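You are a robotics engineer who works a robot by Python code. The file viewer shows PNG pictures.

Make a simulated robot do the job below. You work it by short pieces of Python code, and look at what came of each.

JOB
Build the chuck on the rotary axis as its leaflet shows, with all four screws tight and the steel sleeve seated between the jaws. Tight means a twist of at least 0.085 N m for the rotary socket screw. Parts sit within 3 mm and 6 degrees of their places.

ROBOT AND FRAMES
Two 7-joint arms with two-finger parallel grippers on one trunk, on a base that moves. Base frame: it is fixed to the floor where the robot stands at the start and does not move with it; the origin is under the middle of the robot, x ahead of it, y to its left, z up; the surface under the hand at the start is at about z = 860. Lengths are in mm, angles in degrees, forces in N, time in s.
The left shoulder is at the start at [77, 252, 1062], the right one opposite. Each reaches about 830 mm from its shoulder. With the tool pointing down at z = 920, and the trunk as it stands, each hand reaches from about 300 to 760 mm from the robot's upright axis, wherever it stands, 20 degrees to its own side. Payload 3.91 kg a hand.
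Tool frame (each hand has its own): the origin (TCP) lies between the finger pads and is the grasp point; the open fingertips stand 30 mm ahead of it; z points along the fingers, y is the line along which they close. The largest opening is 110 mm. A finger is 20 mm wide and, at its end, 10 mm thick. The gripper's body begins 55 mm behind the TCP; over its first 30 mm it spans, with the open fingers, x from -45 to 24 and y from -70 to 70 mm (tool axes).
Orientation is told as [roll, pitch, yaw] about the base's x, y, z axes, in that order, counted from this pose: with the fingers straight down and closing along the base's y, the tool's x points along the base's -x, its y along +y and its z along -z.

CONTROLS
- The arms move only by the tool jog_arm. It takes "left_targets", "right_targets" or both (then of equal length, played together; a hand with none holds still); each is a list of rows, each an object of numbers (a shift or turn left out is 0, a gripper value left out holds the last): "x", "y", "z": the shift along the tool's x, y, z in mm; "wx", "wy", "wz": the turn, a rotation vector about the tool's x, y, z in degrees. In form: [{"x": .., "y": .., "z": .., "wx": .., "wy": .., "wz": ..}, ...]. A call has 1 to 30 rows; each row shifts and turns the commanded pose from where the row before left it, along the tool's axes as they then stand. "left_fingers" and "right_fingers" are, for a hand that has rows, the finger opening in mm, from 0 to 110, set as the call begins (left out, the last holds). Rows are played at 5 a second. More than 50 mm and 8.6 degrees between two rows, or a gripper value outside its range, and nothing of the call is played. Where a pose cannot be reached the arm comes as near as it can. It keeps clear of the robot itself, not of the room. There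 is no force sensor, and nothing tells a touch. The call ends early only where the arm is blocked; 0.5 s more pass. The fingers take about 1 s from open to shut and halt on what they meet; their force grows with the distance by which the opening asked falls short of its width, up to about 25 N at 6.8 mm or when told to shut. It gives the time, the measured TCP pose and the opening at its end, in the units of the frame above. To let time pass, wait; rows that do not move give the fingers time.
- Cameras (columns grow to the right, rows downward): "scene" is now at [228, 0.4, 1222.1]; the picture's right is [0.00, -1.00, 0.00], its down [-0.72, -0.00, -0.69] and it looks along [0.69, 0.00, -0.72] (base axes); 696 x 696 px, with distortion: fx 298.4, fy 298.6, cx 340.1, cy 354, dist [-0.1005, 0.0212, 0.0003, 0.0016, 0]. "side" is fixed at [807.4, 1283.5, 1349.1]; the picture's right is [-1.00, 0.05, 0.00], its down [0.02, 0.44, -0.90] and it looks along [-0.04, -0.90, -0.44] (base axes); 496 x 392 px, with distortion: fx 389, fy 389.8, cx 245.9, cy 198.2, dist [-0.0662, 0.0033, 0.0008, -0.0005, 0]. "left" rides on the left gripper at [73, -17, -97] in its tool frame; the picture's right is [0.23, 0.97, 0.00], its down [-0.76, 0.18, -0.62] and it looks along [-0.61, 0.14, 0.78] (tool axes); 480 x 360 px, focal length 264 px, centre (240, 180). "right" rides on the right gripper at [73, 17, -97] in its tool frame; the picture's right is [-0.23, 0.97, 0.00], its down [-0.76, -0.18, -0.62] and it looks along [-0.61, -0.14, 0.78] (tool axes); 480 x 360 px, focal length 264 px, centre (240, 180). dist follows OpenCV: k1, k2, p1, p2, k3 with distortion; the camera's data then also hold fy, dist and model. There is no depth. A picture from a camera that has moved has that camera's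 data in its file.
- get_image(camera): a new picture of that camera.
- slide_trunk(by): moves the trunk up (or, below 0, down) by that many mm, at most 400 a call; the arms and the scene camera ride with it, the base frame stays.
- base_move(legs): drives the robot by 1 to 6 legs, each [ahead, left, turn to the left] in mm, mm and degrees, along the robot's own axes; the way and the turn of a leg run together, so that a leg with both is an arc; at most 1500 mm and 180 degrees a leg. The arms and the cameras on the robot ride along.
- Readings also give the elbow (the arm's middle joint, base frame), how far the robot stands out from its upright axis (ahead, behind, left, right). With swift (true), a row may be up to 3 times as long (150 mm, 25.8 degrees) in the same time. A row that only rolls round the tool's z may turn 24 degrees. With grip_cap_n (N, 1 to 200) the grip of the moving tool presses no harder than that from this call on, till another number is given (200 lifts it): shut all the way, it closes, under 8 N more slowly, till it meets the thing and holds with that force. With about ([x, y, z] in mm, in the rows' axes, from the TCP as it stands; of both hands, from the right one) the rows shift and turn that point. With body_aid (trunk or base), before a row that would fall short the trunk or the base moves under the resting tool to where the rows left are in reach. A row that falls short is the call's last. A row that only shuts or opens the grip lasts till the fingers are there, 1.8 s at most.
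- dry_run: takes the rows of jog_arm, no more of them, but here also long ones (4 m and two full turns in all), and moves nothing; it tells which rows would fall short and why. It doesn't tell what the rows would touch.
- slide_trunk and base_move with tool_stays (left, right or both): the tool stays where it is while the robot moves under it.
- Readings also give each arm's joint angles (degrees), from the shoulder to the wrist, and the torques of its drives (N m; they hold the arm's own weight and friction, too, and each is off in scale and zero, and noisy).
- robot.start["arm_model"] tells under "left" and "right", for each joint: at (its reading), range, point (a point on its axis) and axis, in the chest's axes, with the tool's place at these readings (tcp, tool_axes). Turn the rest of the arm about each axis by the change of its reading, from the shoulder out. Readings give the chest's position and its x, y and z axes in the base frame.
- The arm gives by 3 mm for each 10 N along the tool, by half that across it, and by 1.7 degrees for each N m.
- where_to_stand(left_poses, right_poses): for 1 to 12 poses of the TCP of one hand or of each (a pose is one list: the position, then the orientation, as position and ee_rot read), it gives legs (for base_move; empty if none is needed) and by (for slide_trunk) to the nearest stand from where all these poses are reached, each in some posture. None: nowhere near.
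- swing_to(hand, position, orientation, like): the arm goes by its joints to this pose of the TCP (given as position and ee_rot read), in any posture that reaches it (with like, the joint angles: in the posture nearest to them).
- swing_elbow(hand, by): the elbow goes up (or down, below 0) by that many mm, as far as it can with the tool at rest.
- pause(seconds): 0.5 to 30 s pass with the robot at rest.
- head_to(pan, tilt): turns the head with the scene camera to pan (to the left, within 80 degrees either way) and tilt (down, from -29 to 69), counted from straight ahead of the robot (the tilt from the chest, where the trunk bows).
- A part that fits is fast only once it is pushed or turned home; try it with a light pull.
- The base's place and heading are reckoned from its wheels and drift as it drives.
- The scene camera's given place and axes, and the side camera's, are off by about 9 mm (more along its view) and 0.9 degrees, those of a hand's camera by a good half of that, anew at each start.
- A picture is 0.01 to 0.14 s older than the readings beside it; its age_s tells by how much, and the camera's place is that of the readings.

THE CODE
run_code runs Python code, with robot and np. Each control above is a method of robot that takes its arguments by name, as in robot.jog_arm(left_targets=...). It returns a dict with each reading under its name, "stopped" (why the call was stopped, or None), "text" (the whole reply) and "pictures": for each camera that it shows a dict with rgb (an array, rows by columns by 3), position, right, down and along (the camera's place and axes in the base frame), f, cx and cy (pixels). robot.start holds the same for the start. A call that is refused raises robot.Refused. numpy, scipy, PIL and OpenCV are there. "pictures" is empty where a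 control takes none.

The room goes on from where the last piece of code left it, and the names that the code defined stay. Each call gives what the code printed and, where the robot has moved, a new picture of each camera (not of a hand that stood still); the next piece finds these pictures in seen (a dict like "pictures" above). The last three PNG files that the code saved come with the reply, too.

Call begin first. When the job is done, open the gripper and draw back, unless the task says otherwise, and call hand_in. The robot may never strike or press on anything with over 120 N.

Request:
begin()

```text
The code runs in /workdir/runs/start0.
time_s: 0.0
left_position: [355.5, 295.0, 1152.2]
left_ee_rot: [0.0, 0.1, 0.0]
left_grip_width: 109.8
left_joint angles: [23.5, 128.8, 43.6, 114.4, -41.9, 97.3, -133.8]
left_joint torques: [7.73, 7.88, 5.2, -4.78, 0.04, 0.04, 0.02]
left_elbow: [135.1, 495.0, 1278.1]
right_position: [426.4, -66.6, 1158.0]
right_ee_rot: [0.1, 0.0, 0.0]
right_grip_width: 109.9
right_joint angles: [146.5, 19.0, -69.8, 92.0, -63.5, 115.2, -96.7]
right_joint torques: [16.23, 1.37, 7.3, -2.77, 0.0, 0.06, 0.04]
right_elbow: [367.2, -333.6, 1203.6]
trunk travel left (down, up): [-325.0, 189.0]
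robot x, y, heading: [-0.2, 0.2, -0.2]
stands out: [476.0, 311.0, 579.0, 405.0]
chest position: [60.4, -0.7, 1072.4]
chest axes: [[0.8457, 0.0, -0.5337], [0.0, 1.0, 0.0], [0.5337, 0.0, 0.8457]]
head pan, tilt: [0.2, 46.1]
at 0 s; pictures: scene, right, left, side
```

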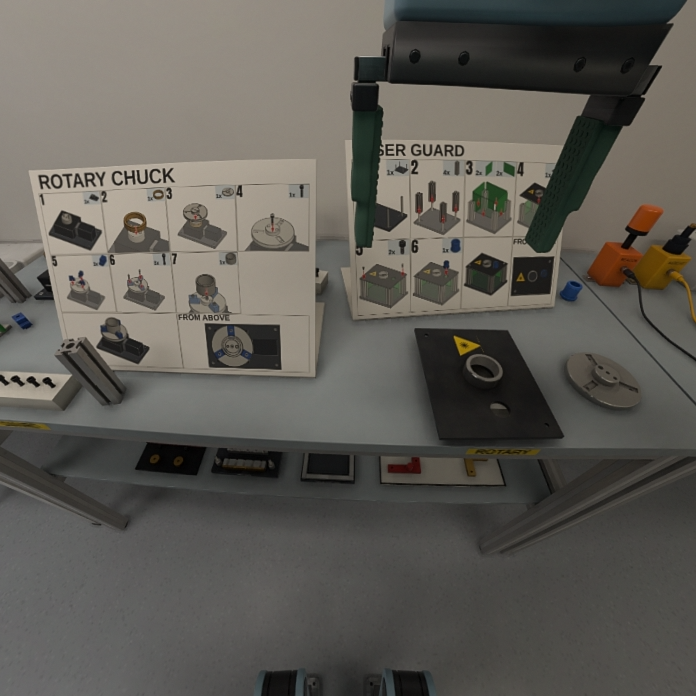

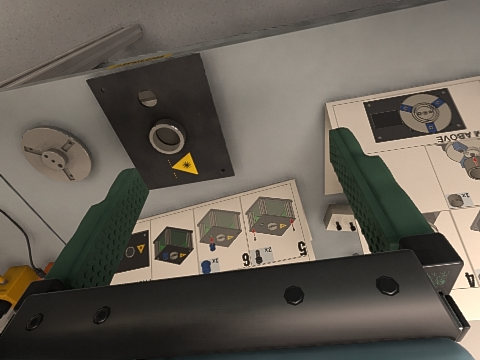

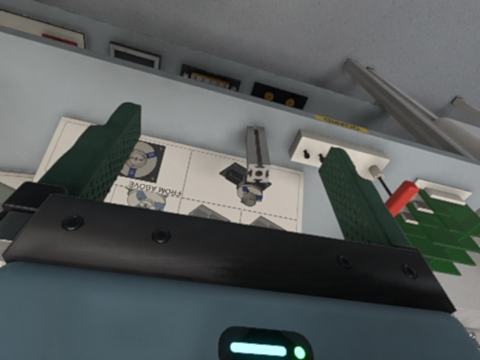

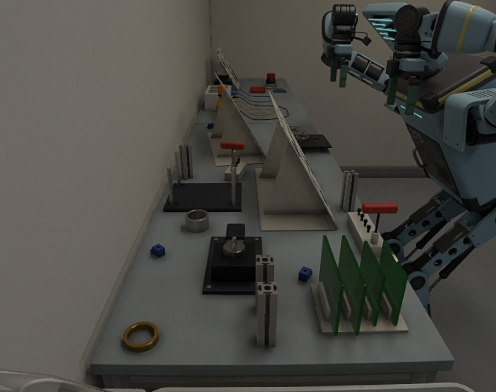

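```python
from PIL import Image
import cv2, json
print(robot.start.keys())
print(robot.start['arm_model'])
P=robot.start['pictures']
for k,v in P.items():
    print(k,{a:b for a,b in v.items() if a!='rgb'})
def zoom(img,box,s,name):
    im=Image.fromarray(img).crop(box)
    im=im.resize((int(im.width*s),int(im.height*s)),Image.LANCZOS); im.save(name)
zoom(P['scene']['rgb'],(20,150,330,390),4,'a.png')
zoom(P['side']['rgb'],(80,40,460,392),3,'b.png')
```

```text
dict_keys(['stopped', 'text', 'time_s', 'left_position', 'left_ee_rot', 'left_grip_width', 'left_joint angles', 'left_joint torques', 'left_elbow', 'right_position', 'right_ee_rot', 'right_grip_width', 'right_joint angles', 'right_joint torques', 'right_elbow', 'trunk travel left (down, up)', 'robot x, y, heading', 'stands out', 'chest position', 'chest axes', 'head pan, tilt', 'pictures', 'arm_model'])
{'left': {'at': [23.48, 128.83, 43.63, 114.42, -41.91, 97.29, -133.79], 'range': [[-66.0, 170.0], [-23.0, 147.0], [-147.0, 147.0], [2.0, 144.0], [-164.0, 164.0], [-115.0, 115.0], [-172.0, 172.0]], 'point': [[20.0, 182.0, 0.0], [20.0, 252.0, 0.0], [-4.9, 329.8, 57.4], [-49.6, 498.3, 214.8], [-0.5, 443.8, 286.8], [106.7, 294.3, 385.7], [136.0, 294.3, 339.2]], 'axis': [[0.0, -1.0, 0.0], [0.9172, 0.0, 0.3984], [0.2498, -0.7791, -0.575], [0.8575, 0.4538, -0.2424], [-0.5128, 0.716, -0.4737], [0.6105, 0.6921, 0.3852], [-0.5337, 0.0001, 0.8457]], 'slides': [False, False, False, False, False, False, False], 'tcp': [208.1, 294.2, 225.1], 'tool_axes': [[-0.8457, 0.0, -0.5337], [0.0, 1.0, -0.0001], [0.5337, -0.0001, -0.8457]]}, 'right': {'at': [146.47, 18.96, -69.78, 92.0, -63.54, 115.16, -96.69], 'range': [[-66.0, 170.0], [-23.0, 147.0], [-147.0, 147.0], [2.0, 144.0], [-164.0, 164.0], [-115.0, 115.0], [-172.0, 172.0]], 'point':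 [[20.0, -182.0, 0.0], [20.0, -252.0, 0.0], [72.2, -284.4, 78.7], [190.3, -333.5, 275.7], [192.2, -254.0, 340.8], [163.4, -66.3, 428.0], [192.8, -66.3, 381.5]], 'axis': [[0.0, -1.0, 0.0], [0.8336, 0.0, -0.5523], [0.5224, -0.3248, 0.7884], [-0.8443, -0.3268, 0.4247], [-0.1379, 0.8983, 0.4172], [-0.8398, 0.1173, -0.5301], [0.5339, 0.0013, -0.8456]], 'slides': [False, False, False, False, False, False, False], 'tcp': [264.9, -66.1, 267.3], 'tool_axes': [[-0.8456, 0.0008, -0.5339], [0.0, 1.0, 0.0016], [0.5339, 0.0013, -0.8456]]}}
scene {'position': array([2.2800e+02, 4.0000e-01, 1.2221e+03]), 'right': array([ 0.0041, -1.    ,  0.    ]), 'down': array([-0.7202, -0.003 , -0.6938]), 'along': array([ 0.6938,  0.0029, -0.7202]), 'f': 298.4, 'cx': 340.1, 'cy': 354.0, 'fy': 298.6, 'dist': array([-0.1005,  0.0212,  0.0003,  0.0016,  0.    ]), 'model': 'radial', 'age_s': 0.035}
right {'position': array([ 353.8,  -47.6, 1255.3]), 'right': array([0.2279, 0.9737, 0.0031]), 'down': array([ 0.7612, -0.1801,  0.623 ]), 'along': array([ 0.6072, -0.1397, -0.7822]), 'f': 264.3, 'cx': 240.0, 'cy': 180.0, 'age_s': 0.024}
left {'position': array([ 284.2,  278.4, 1248.3]), 'right': array([-2.271e-01,  9.738e-01, -8.000e-04]), 'down': array([0.7611, 0.1779, 0.6238]), 'along': array([ 0.6077,  0.141 , -0.7815]), 'f': 264.3, 'cx': 240.0, 'cy': 180.0, 'age_s': 0.013}
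side {'position': array([ 807.4, 1283.5, 1349.1]), 'right': array([-0.9988,  0.0488,  0.    ]), 'down': array([ 0.0217,  0.4428, -0.8964]), 'along': array([-0.0438, -0.8953, -0.4433]), 'f': 389.0, 'cx': 245.9, 'cy': 198.2, 'fy': 389.8, 'dist': array([-0.0662,  0.0033,  0.0008, -0.0005,  0.    ]), 'model': 'radial', 'age_s': 0.039}
at 0 s; pictures: a.png, b.png
```

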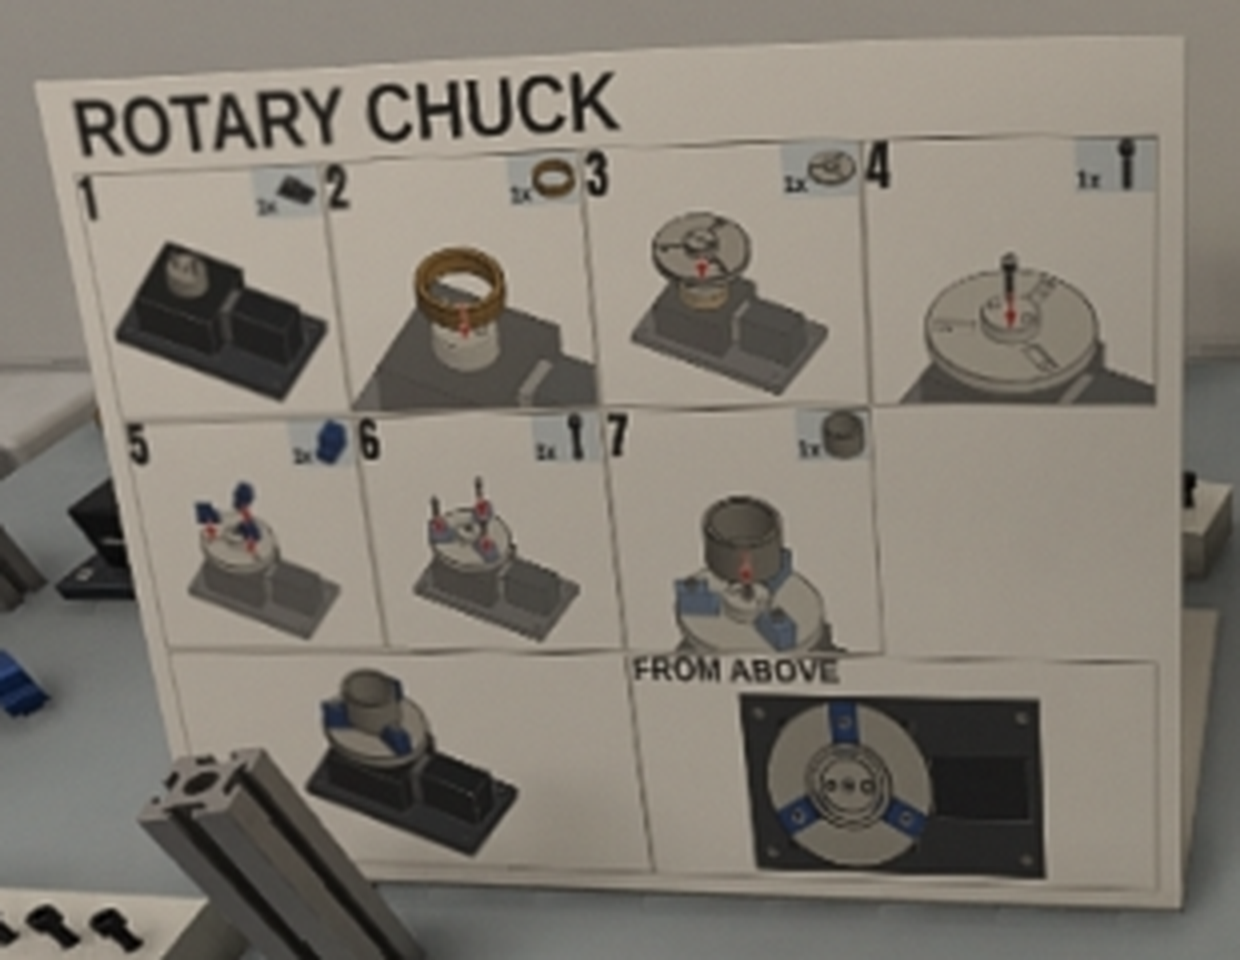

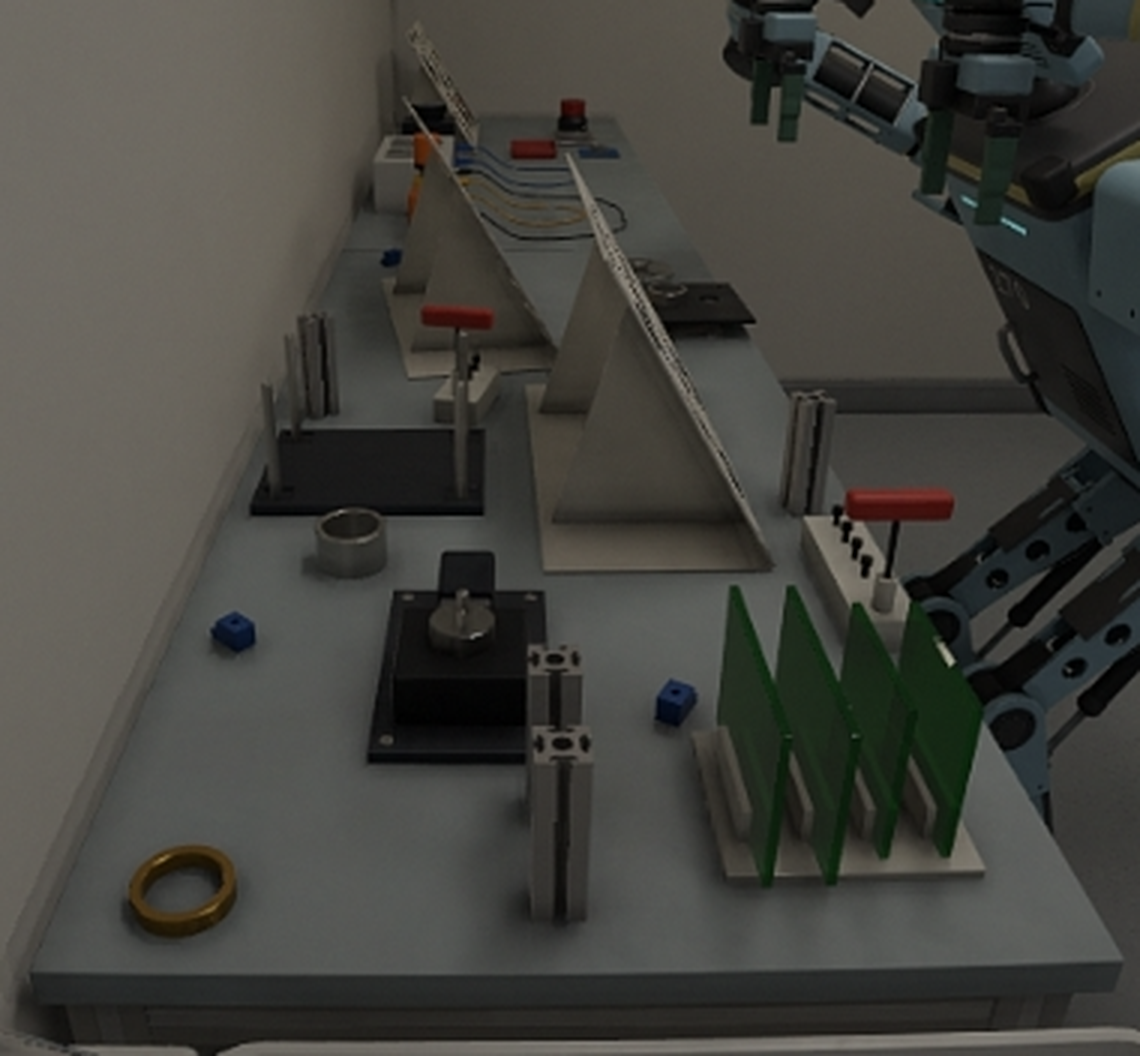

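```python
import time
from scipy.spatial.transform import Rotation as Rot
def unproj(c,u,v):
    fy=c.get('fy',c['f'])
    if 'dist' in c:
        K=np.array([[c['f'],0,c['cx']],[0,fy,c['cy']],[0,0,1.]])
        p=cv2.undistortPointsIter(np.array([[[u,v]]],float),K,np.array(c['dist'],float),None,None,(cv2.TERM_CRITERIA_COUNT|cv2.TERM_CRITERIA_EPS,100,1e-9))[0,0]
    else: p=np.array([(u-c['cx'])/c['f'],(v-c['cy'])/fy])
    d=p[0]*np.array(c['right'])+p[1]*np.array(c['down'])+np.array(c['along'])
    return d/np.linalg.norm(d)
def onz(c,u,v,z=860):
    d=unproj(c,u,v); o=np.array(c['position']); return o+d*(z-o[2])/d[2]
def proj(c,p):
    q=np.array(p,float)-np.array(c['position']); x=q@np.array(c['right']);y=q@np.array(c['down']);z=q@np.array(c['along'])
    x/=z;y/=z
    if 'dist' in c:
        k1,k2,p1,p2,k3=c['dist'];r2=x*x+y*y;f=1+k1*r2+k2*r2*r2+k3*r2**3
        x,y=x*f+2*p1*x*y+p2*(r2+2*x*x),y*f+p1*(r2+2*y*y)+2*p2*x*y
    return np.array([c['f']*x+c['cx'],c.get('fy',c['f'])*y+c['cy']])
def tri(obs):
    A=np.zeros((3,3));b=np.zeros(3)
    for c,u,v in obs:
        d=unproj(c,u,v);M=np.eye(3)-np.outer(d,d);A+=M;b+=M@np.array(c['position'])
    p=np.linalg.solve(A,b); return p,[np.round(proj(c,p)-[u,v],1) for c,u,v in obs]
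np.set_printoptions(precision=1,suppress=True)
S=P['side']
for n,(u,v) in dict(ring=(141,338),jawA=(158,252),jawB=(305,276),sleeve=(197,227),base1=(203,294),base2=(262,238),jawC=(210,127),cornerL=(91,364),cornerR=(453,360),plate=(296,135),holder=(360,228)).items():
    print(n,onz(S,u,v))
r=robot.head_to(pan=45,tilt=35); print(r['text']); A1=r['pictures']['scene']
Image.fromarray(A1['rgb']).resize((1392,1392),Image.LANCZOS).save('a.png')
r=robot.head_to(pan=-40,tilt=35); A2=r['pictures']['scene']
Image.fromarray(A2['rgb']).resize((1392,1392),Image.LANCZOS).save('b.png')
```

```text
ring [958.  807.7 860. ]
jawA [967.5 555.2 860. ]
jawB [656.8 656.  860. ]
sleeve [887.5 449.7 860. ]
base1 [860.5 701.  860. ]
base2 [731.5 508.  860. ]
jawC [ 885.7 -435.9  860. ]
cornerL [1025.9  859.1  860. ]
cornerR [462.2 882.  860. ]
plate [ 517.3 -296.7  860. ]
holder [485.6 474.8 860. ]
time_s: 1.5
left_position: [355.5, 295.0, 1152.1]
left_ee_rot: [0.0, 0.1, 0.0]
left_grip_width: 109.8
left_joint angles: [23.5, 128.8, 43.6, 114.4, -41.9, 97.3, -133.8]
left_joint torques: [7.78, 7.8, 5.18, -4.84, 0.05, 0.03, 0.01]
left_elbow: [135.1, 495.0, 1278.1]
right_position: [426.4, -66.6, 1158.0]
right_ee_rot: [0.1, 0.0, 0.0]
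right_grip_width: 109.9
right_joint angles: [146.5, 19.0, -69.8, 92.0, -63.5, 115.2, -96.7]
right_joint torques: [16.33, 1.34, 7.23, -2.81, -0.01, 0.06, 0.03]
right_elbow: [367.2, -333.6, 1203.6]
trunk travel left (down, up): [-325.0, 189.0]
robot x, y, heading: [-0.2, 0.2, -0.2]
stands out: [476.0, 311.0, 579.0, 405.0]
chest position: [60.4, -0.7, 1072.4]
chest axes: [[0.8457, 0.0, -0.5336], [0.0, 1.0, 0.0], [0.5336, 0.0, 0.8457]]
head pan, tilt: [44.9, 35.0]
Traceback (most recent call last):
  File "code2", line 30, in <module>
    r=robot.head_to(pan=45,tilt=35); print(r['text']); A1=r['pictures']['scene']
                                                          ~~~~~~~~~~~~~^^^^^^^^^
KeyError: 'scene'
at 2 s; pictures: scene, side
```

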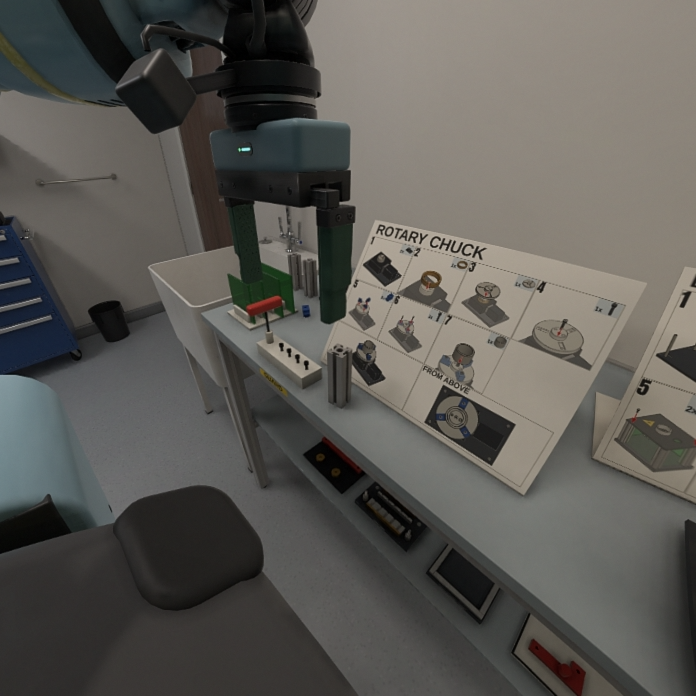

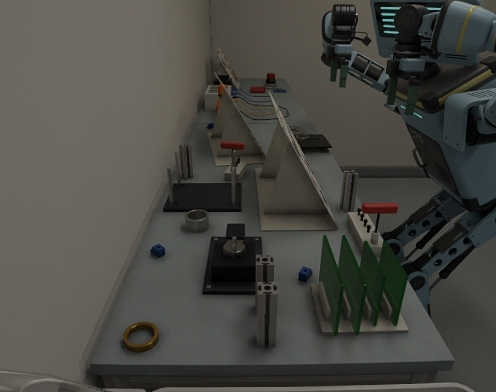

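```python
def img(cam):
    r=robot.get_image(camera=cam); return r['pictures'][cam]
def save(c,name,s=2,box=None,gain=1.0):
    a=c['rgb'] if isinstance(c,dict) else c
    if gain!=1: a=np.clip(255*(a/255.)**(1/gain),0,255).astype(np.uint8)
    im=Image.fromarray(a)
    if box: im=im.crop(box)
    im.resize((int(im.width*s),int(im.height*s)),Image.BICUBIC).save(name)
robot.head_to(pan=-40,tilt=35); A2=img('scene'); save(A2,'a.png',2)
robot.head_to(pan=25,tilt=35); A1=img('scene'); save(A1,'b.png',4,(170,180,520,480))
r=robot.get_image(camera='left'); print(r.keys()); print(r['text'])
```

```text
dict_keys(['stopped', 'text', 'taken', 'pictures'])
taken
at 5 s; pictures: scene, side, a.png, b.png
```

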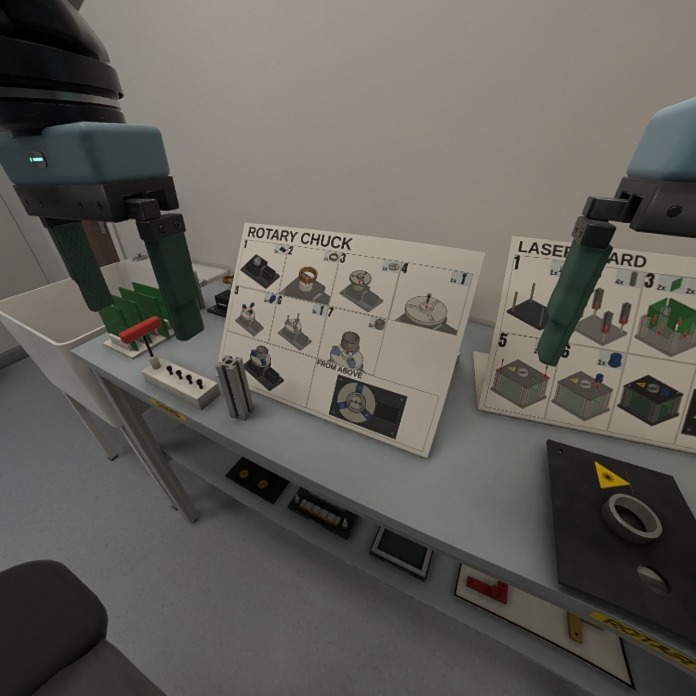

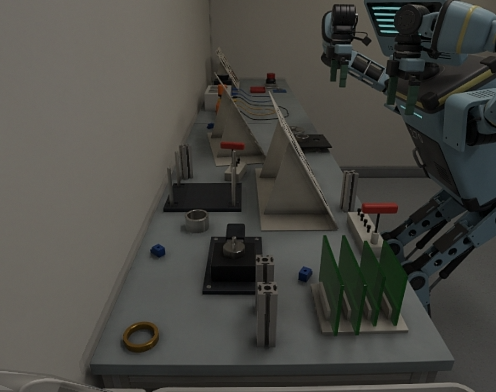

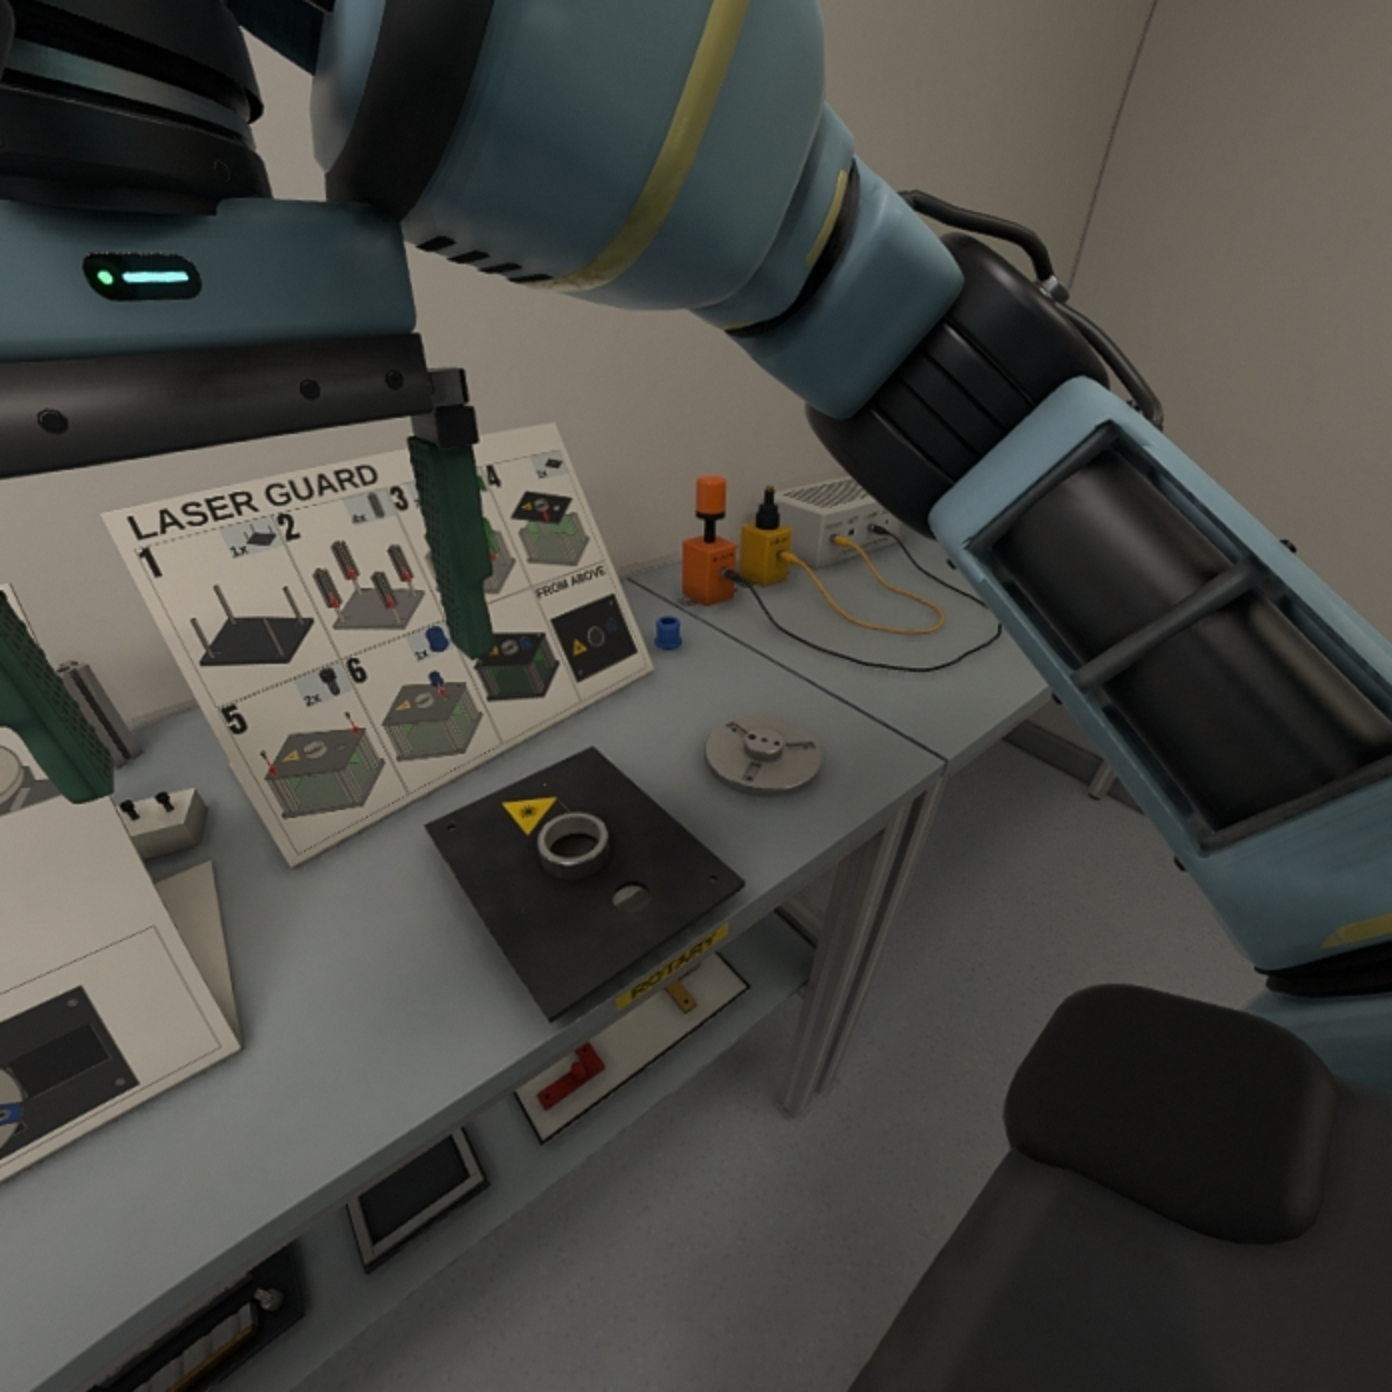

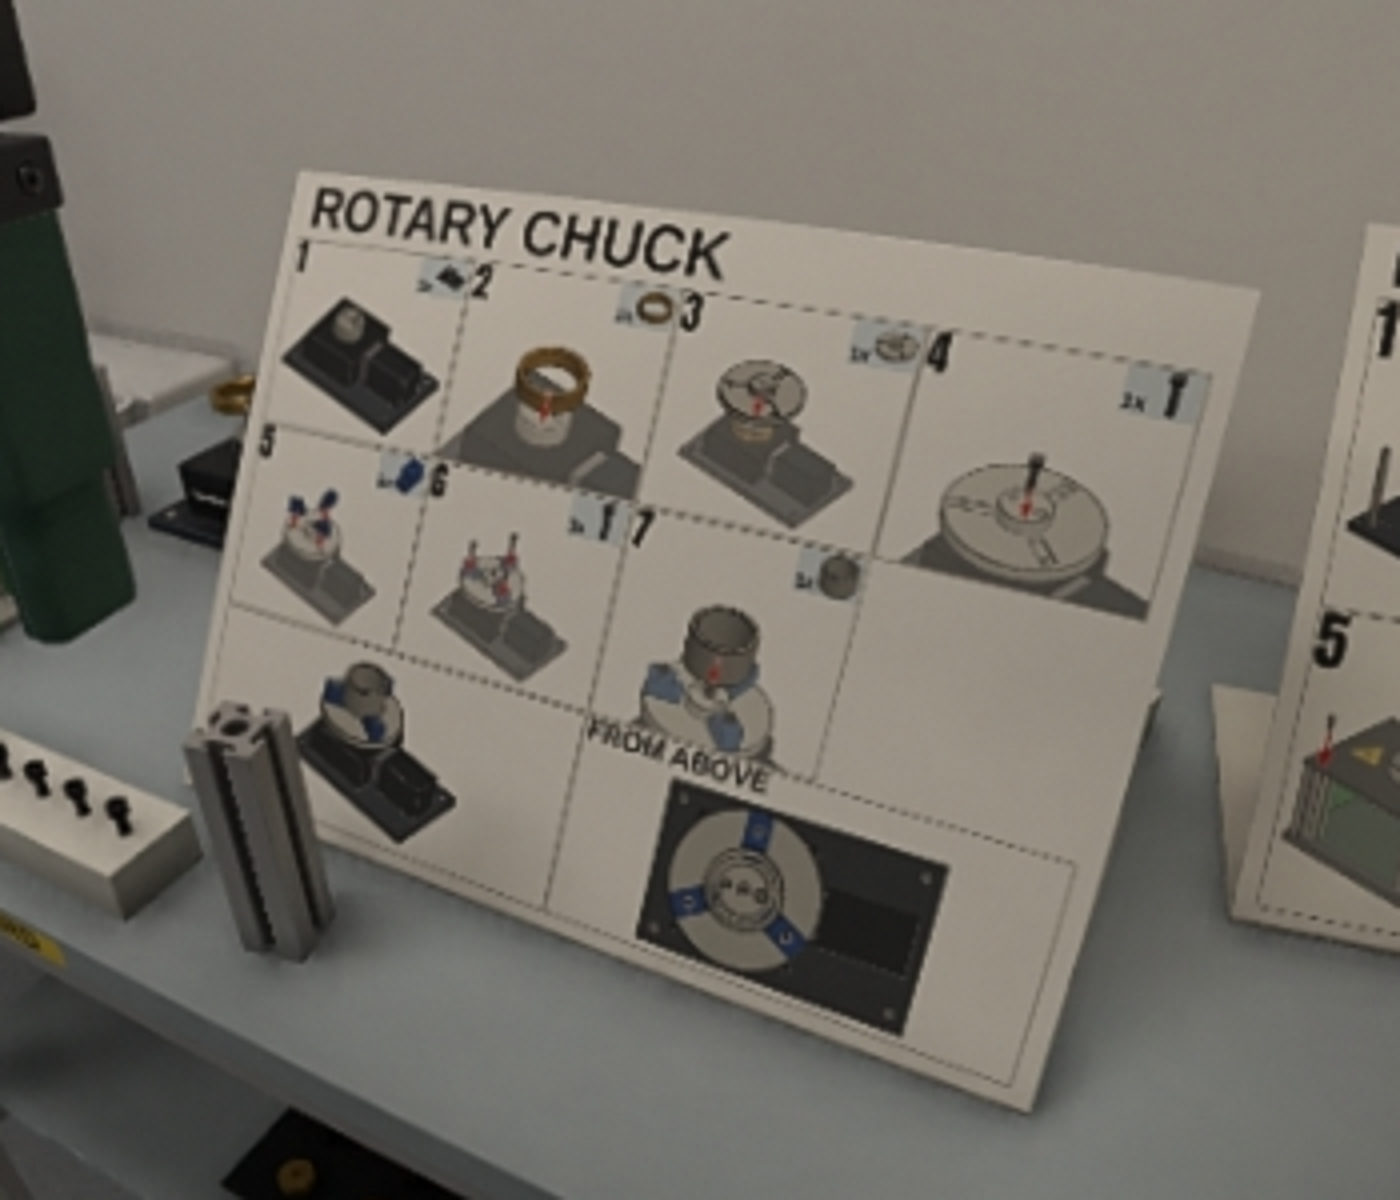

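```python
C0=P['scene']
for n,(u,v) in dict(leafBR=(315,377),leaf2BL=(352,320),leaf2BR=(556,308),plate=(603,383),edgeL=(100,436),edgeR=(620,448),post=(110,400),holder=(62,410),lidFL=(440,445),lidFR=(563,440)).items():
    print(n,onz(C0,u,v))
print('TR',tri([(C0,316,160),(S,270,92)]))
print('TL',tri([(C0,29,171),(S,281,121)]))
print('BR',tri([(C0,315,377),(A1,170+1030/4,180+1110/4)]))
print('TL2',tri([(C0,345,141),(S,222,85)]))
print('post top',tri([(C0,72,346),(S,351,173)]))
R0=np.diag([-1.,1,-1])
def rpy2R(e): return Rot.from_euler('xyz',e,degrees=True).as_matrix()@R0
def R2rpy(R): return Rot.from_matrix(R@R0.T).as_euler('xyz',degrees=True)
ST=dict(robot.start)
def upd(r):
    for k,v in r.items():
        if k not in('pictures',): ST[k]=v
    return r
def pose(h): return np.array(ST[h+'_position'],float),rpy2R(ST[h+'_ee_rot'])
def rows_between(p0,Ra,p1,Rb,step=40,astep=8):
    rv=Rot.from_matrix(Ra.T@Rb).as_rotvec(); ang=np.degrees(np.linalg.norm(rv))
    n=max(1,int(np.ceil(np.linalg.norm(p1-p0)/step-1e-6)),int(np.ceil(ang/astep-1e-6)))
    rows=[];R=Ra.copy();dR=Rot.from_rotvec(rv/n).as_matrix()
    for i in range(n):
        d=R.T@((p1-p0)/n);w=np.degrees(rv/n)
        rows.append(dict(x=float(d[0]),y=float(d[1]),z=float(d[2]),wx=float(w[0]),wy=float(w[1]),wz=float(w[2])));R=R@dR
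    return rows
def brief(h):
    print(h,'t',ST['time_s'],np.array(ST[h+'_position']),np.array(ST[h+'_ee_rot']),'grip',ST[h+'_grip_width'],'q',np.array(ST[h+'_joint angles']),'elbow',np.array(ST[h+'_elbow']),'stopped',ST['stopped'])
def plan(h,wps,step=40,astep=8):
    p,R=pose(h);rows=[]
    for w in wps:
        p1=np.array(w[0],float);R1=R if (len(w)<2 or w[1] is None) else (rpy2R(w[1]) if np.ndim(w[1])==1 else w[1])
        rows+=rows_between(p,R,p1,R1,step,astep);p,R=p1,R1
    return rows
def dry(h,wps):
    rows=plan(h,wps,step=150,astep=25)
    r=robot.dry_run(**{h+'_targets':rows[:30]});print(r['text']);return r
def go(h,wps,fingers=None,step=40,astep=8,quiet=False,**kw):
    rows=plan(h,wps,step,astep)
    for i in range(0,len(rows),30):
        a={h+'_targets':rows[i:i+30]}
        if fingers is not None: a[h+'_fingers']=fingers
        r=upd(robot.jog_arm(**a,**kw))
        if r['stopped']: print('STOPPED',r['stopped']);break
    if not quiet: brief(h)
    return r
dry('right',[([430,60,1150],[0,0,0])])
print(robot.where_to_stand(left_poses=[[958,808,880,0,0,0],[800,640,960,0,0,0],[967,555,880,0,0,0]])['text'])
```

```text
leafBR [526.5  41.1 860. ]
leaf2BL [666.4 -20.3 860. ]
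leaf2BR [ 713.2 -451.3  860. ]
plate [ 512.5 -430.8  860. ]
edgeL [414.8 341.1 860. ]
edgeR [ 398.2 -385.3  860. ]
post [476.4 359.2 860. ]
holder [455.5 430.9 860. ]
lidFL [ 410.4 -130.8  860. ]
lidFR [ 413.2 -306.6  860. ]
TR (array([ 672.3,   36.8, 1117.3]), [array([-1.5,  9.2]), array([-0.7, -3.6])])
TL (array([ 692.1,  465.7, 1128.6]), [array([0. , 0.7]), array([-0.2, -0.4])])
BR (array([505.1,  37.7, 888.2]), [array([ 0.2, -1. ]), array([-0.5,  0.9])])
TL2 (array([ 822.2,   -4.6, 1124.2]), [array([-0.3,  1.5]), array([-0.1, -0.7])])
post top (array([490.2, 365.3, 961.9]), [array([-1. ,  1.1]), array([-0.7, -0.3])])
every row is in reach
legs: [[300.0, 375.0, 0.0], [0.0, 0.0, -15.0]]
by: 0.0
at 5 s; pictures: scene, side
```

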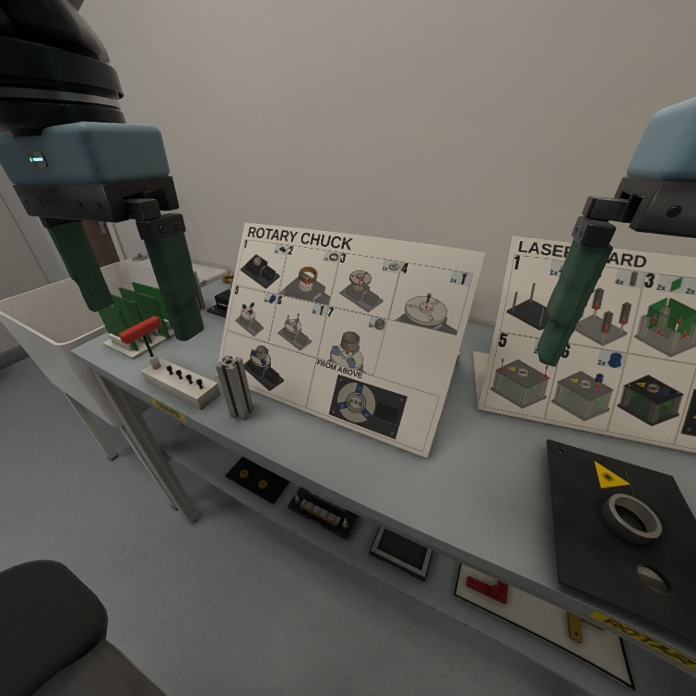

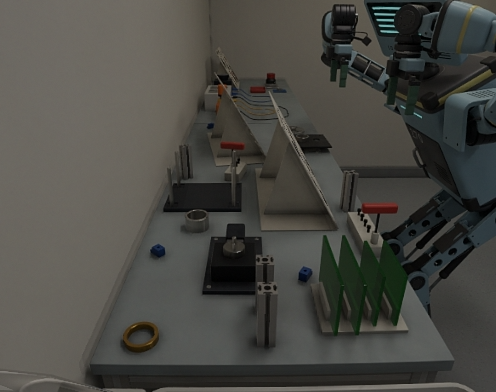

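```python
print(onz(C0,571,295), tri([(C0,571,291),(S,210,126)]))
robot.head_to(pan=10,tilt=40)
dry('right',[([440,90,1100],[0,-20,0]),([450,130,1000],[0,-35,0])])
go('right',[([440,90,1100],[0,-20,0])])
c=img('right'); save(c.copy(),'a.png',3)
```

```text
[ 762.9 -514.8  860. ] (array([ 890.3, -628.9,  799.5]), [array([ 2. , -3.9]), array([0.9, 2.1])])
every row is in reach
right t 7.9 [ 441.6   91.2 1099.9] [  0.2 -20.   -0.4] grip 109.9 q [152.1  -1.6 -83.2  87.4 -80.5  96.9 -89.5] elbow [ 361.9 -211.  1230.6] stopped None
at 8 s; pictures: scene, right, side, a.png
```

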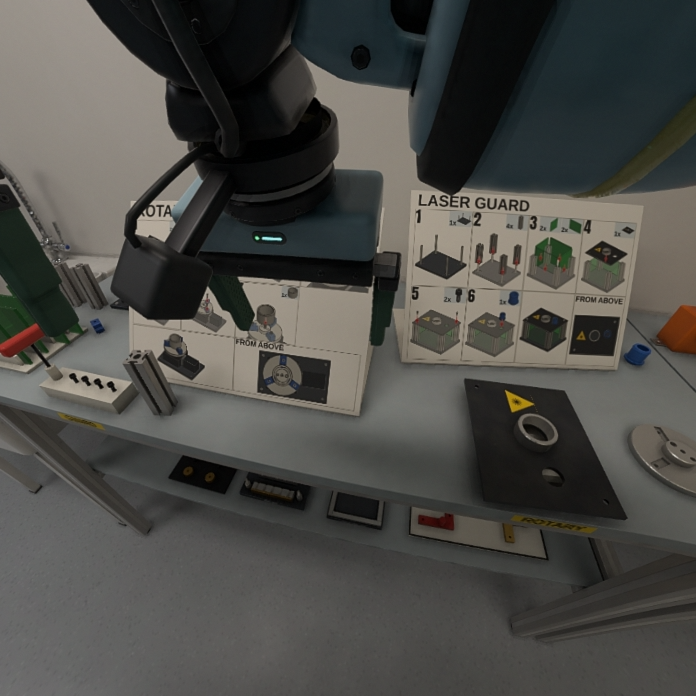

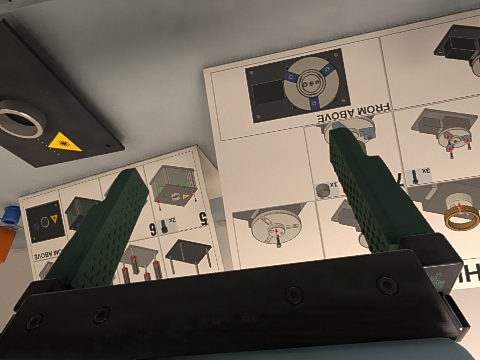

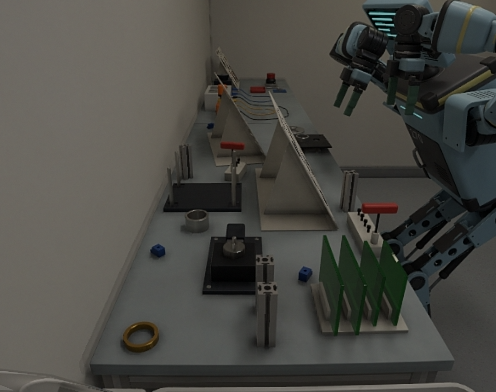

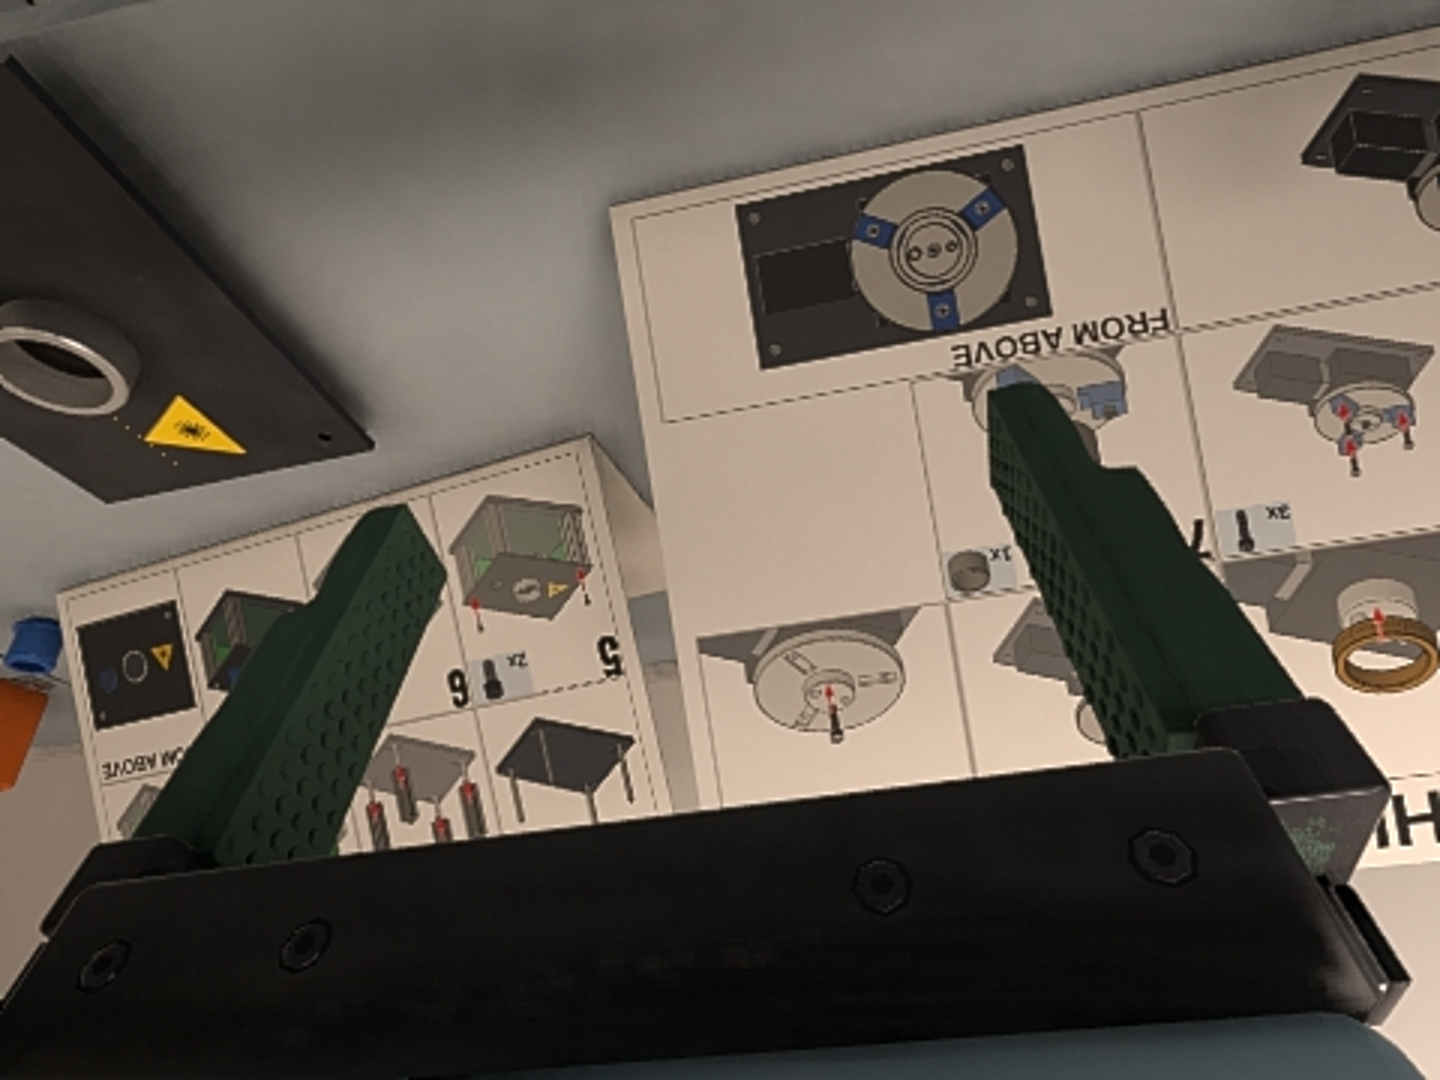

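```python
cr=seen['right']
print('BR',tri([(C0,315,377),(cr,203.5,69.3)]))
print('panel corner',tri([(C0,20+1158/4,150+404/4),(cr,697/3,637/3)]))
dry('right',[([510,150,990],[0,-30,0])])
go('right',[([510,150,990],[0,-30,0])])
c=img('right'); L1=c
Image.fromarray(c['rgb'][::-1,::-1]).crop((60,100,420,360)).resize((1440,1040),Image.BICUBIC).save('a.png')
```

```text
BR (array([543. ,  40.3, 850.2]), [array([ 1.5, -4. ]), array([ 0.4, -5.7])])
panel corner (array([ 623.7,   45.7, 1026.2]), [array([-0.3, -2.6]), array([-0.7, -2.9])])
every row is in reach
right t 9.6 [509.1 148.8 989.5] [ -0.3 -30.1   0.4] grip 109.9 q [ 133.   -11.3  -86.5   79.2 -109.6   93.5  -91. ] elbow [ 390.3 -156.4 1130.8] stopped None
at 10 s; pictures: scene, right, side, a.png
```

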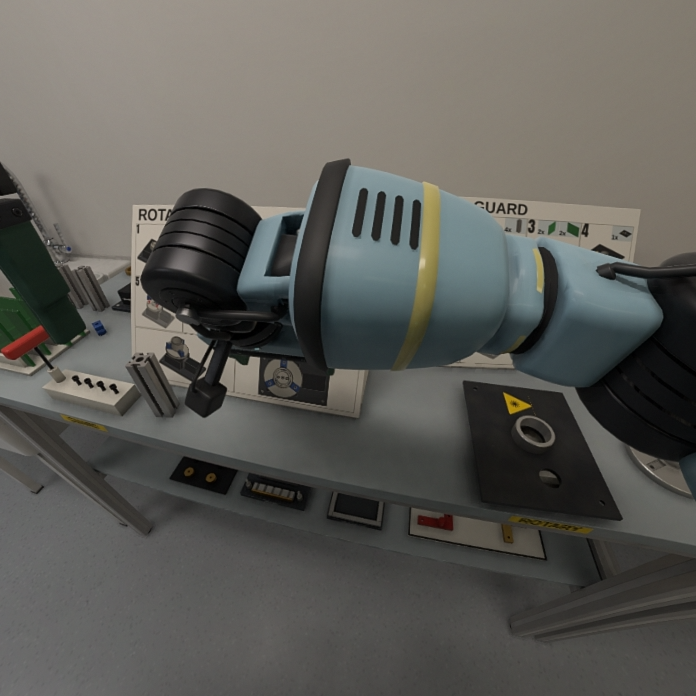

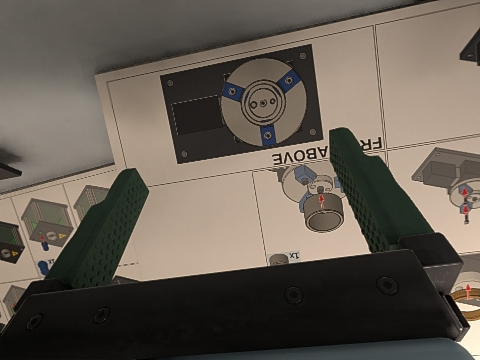

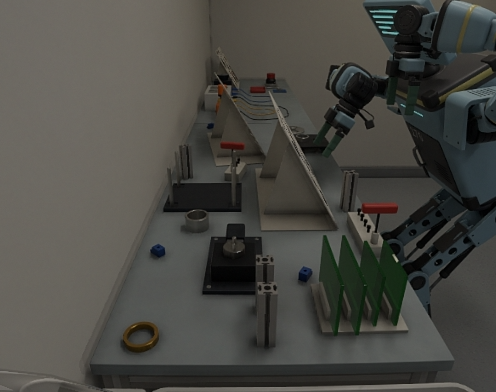

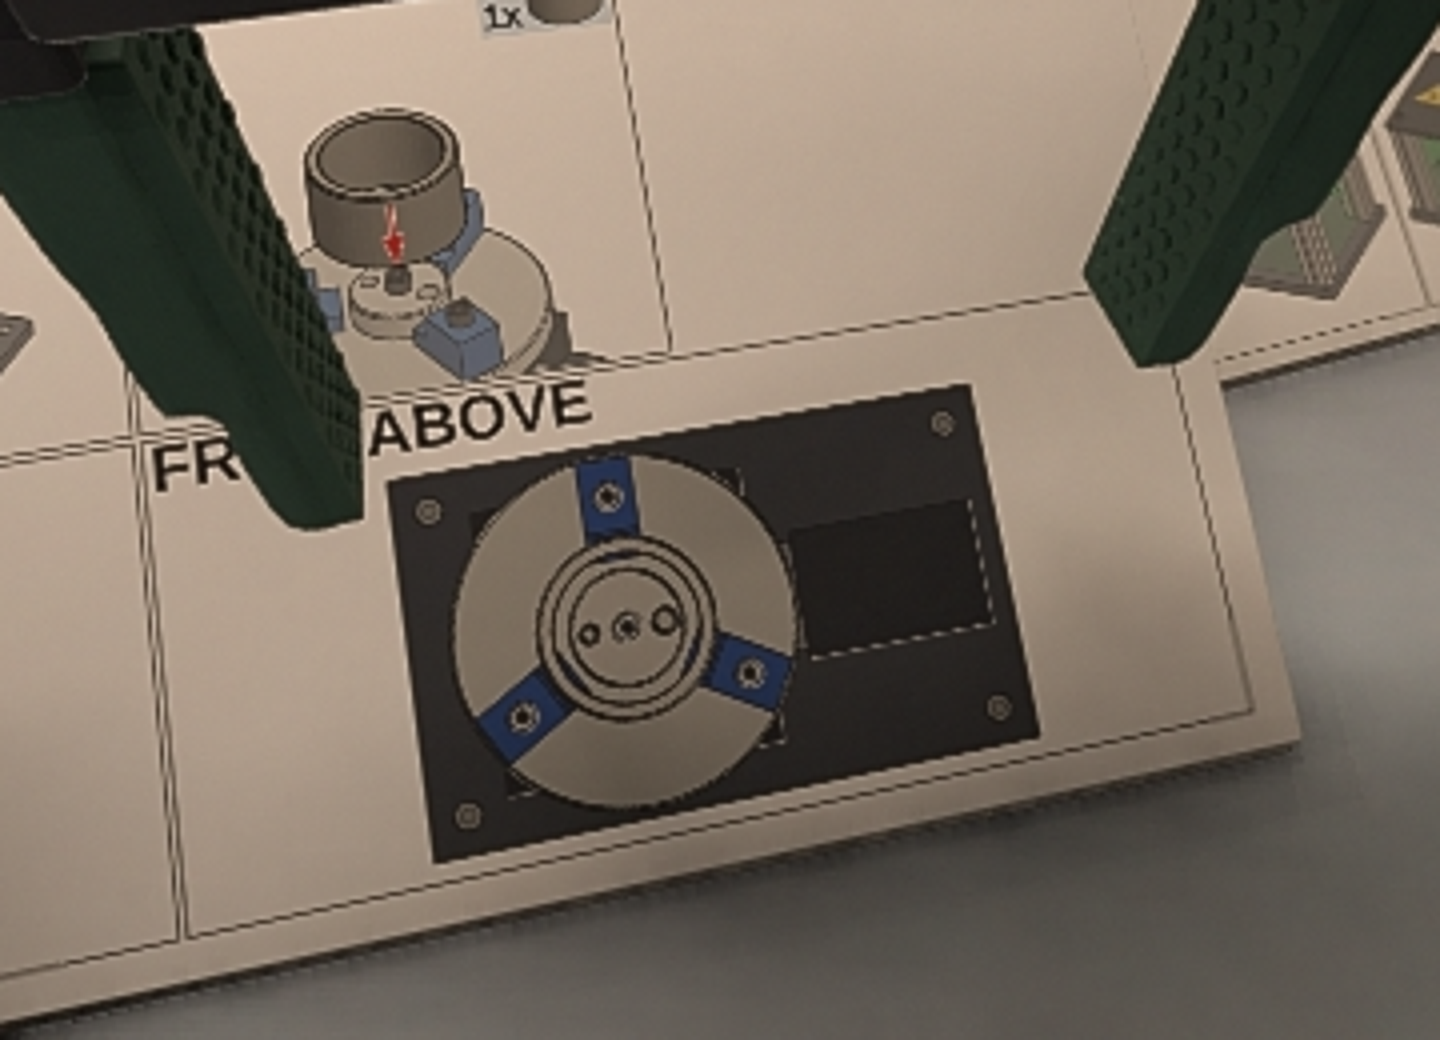

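```python
dry('right',[([575,170,1130],[0,-30,0])])
go('right',[([575,170,1130],[0,-30,0])])
c=img('right'); L2=c
Image.fromarray(c['rgb'][::-1,::-1]).crop((0,100,400,360)).resize((1600,1040),Image.BICUBIC).save('a.png')
```

```text
right hand would fall short: row 1, 2 (row 1: the arm would meet the robot's body; short by 68.0 mm and 0.0 degrees; no clear posture reaches the last pose from here; it does with the base 71.0 mm ahead and 71.0 to the left; it does with the tool turned by [26.0, 0.0, 15.0] degrees about the base axes; with body_aid the robot looks for a place from which the rows are in reach)
right t 10.2 [512.8 150.4 999. ] [ -0.2 -30.    0.3] grip 109.9 q [ 133.4  -11.8  -84.4   77.1 -110.1   94.9  -93.2] elbow [ 390.2 -155.4 1128.4] stopped None
at 10 s; pictures: scene, right, side, a.png
```

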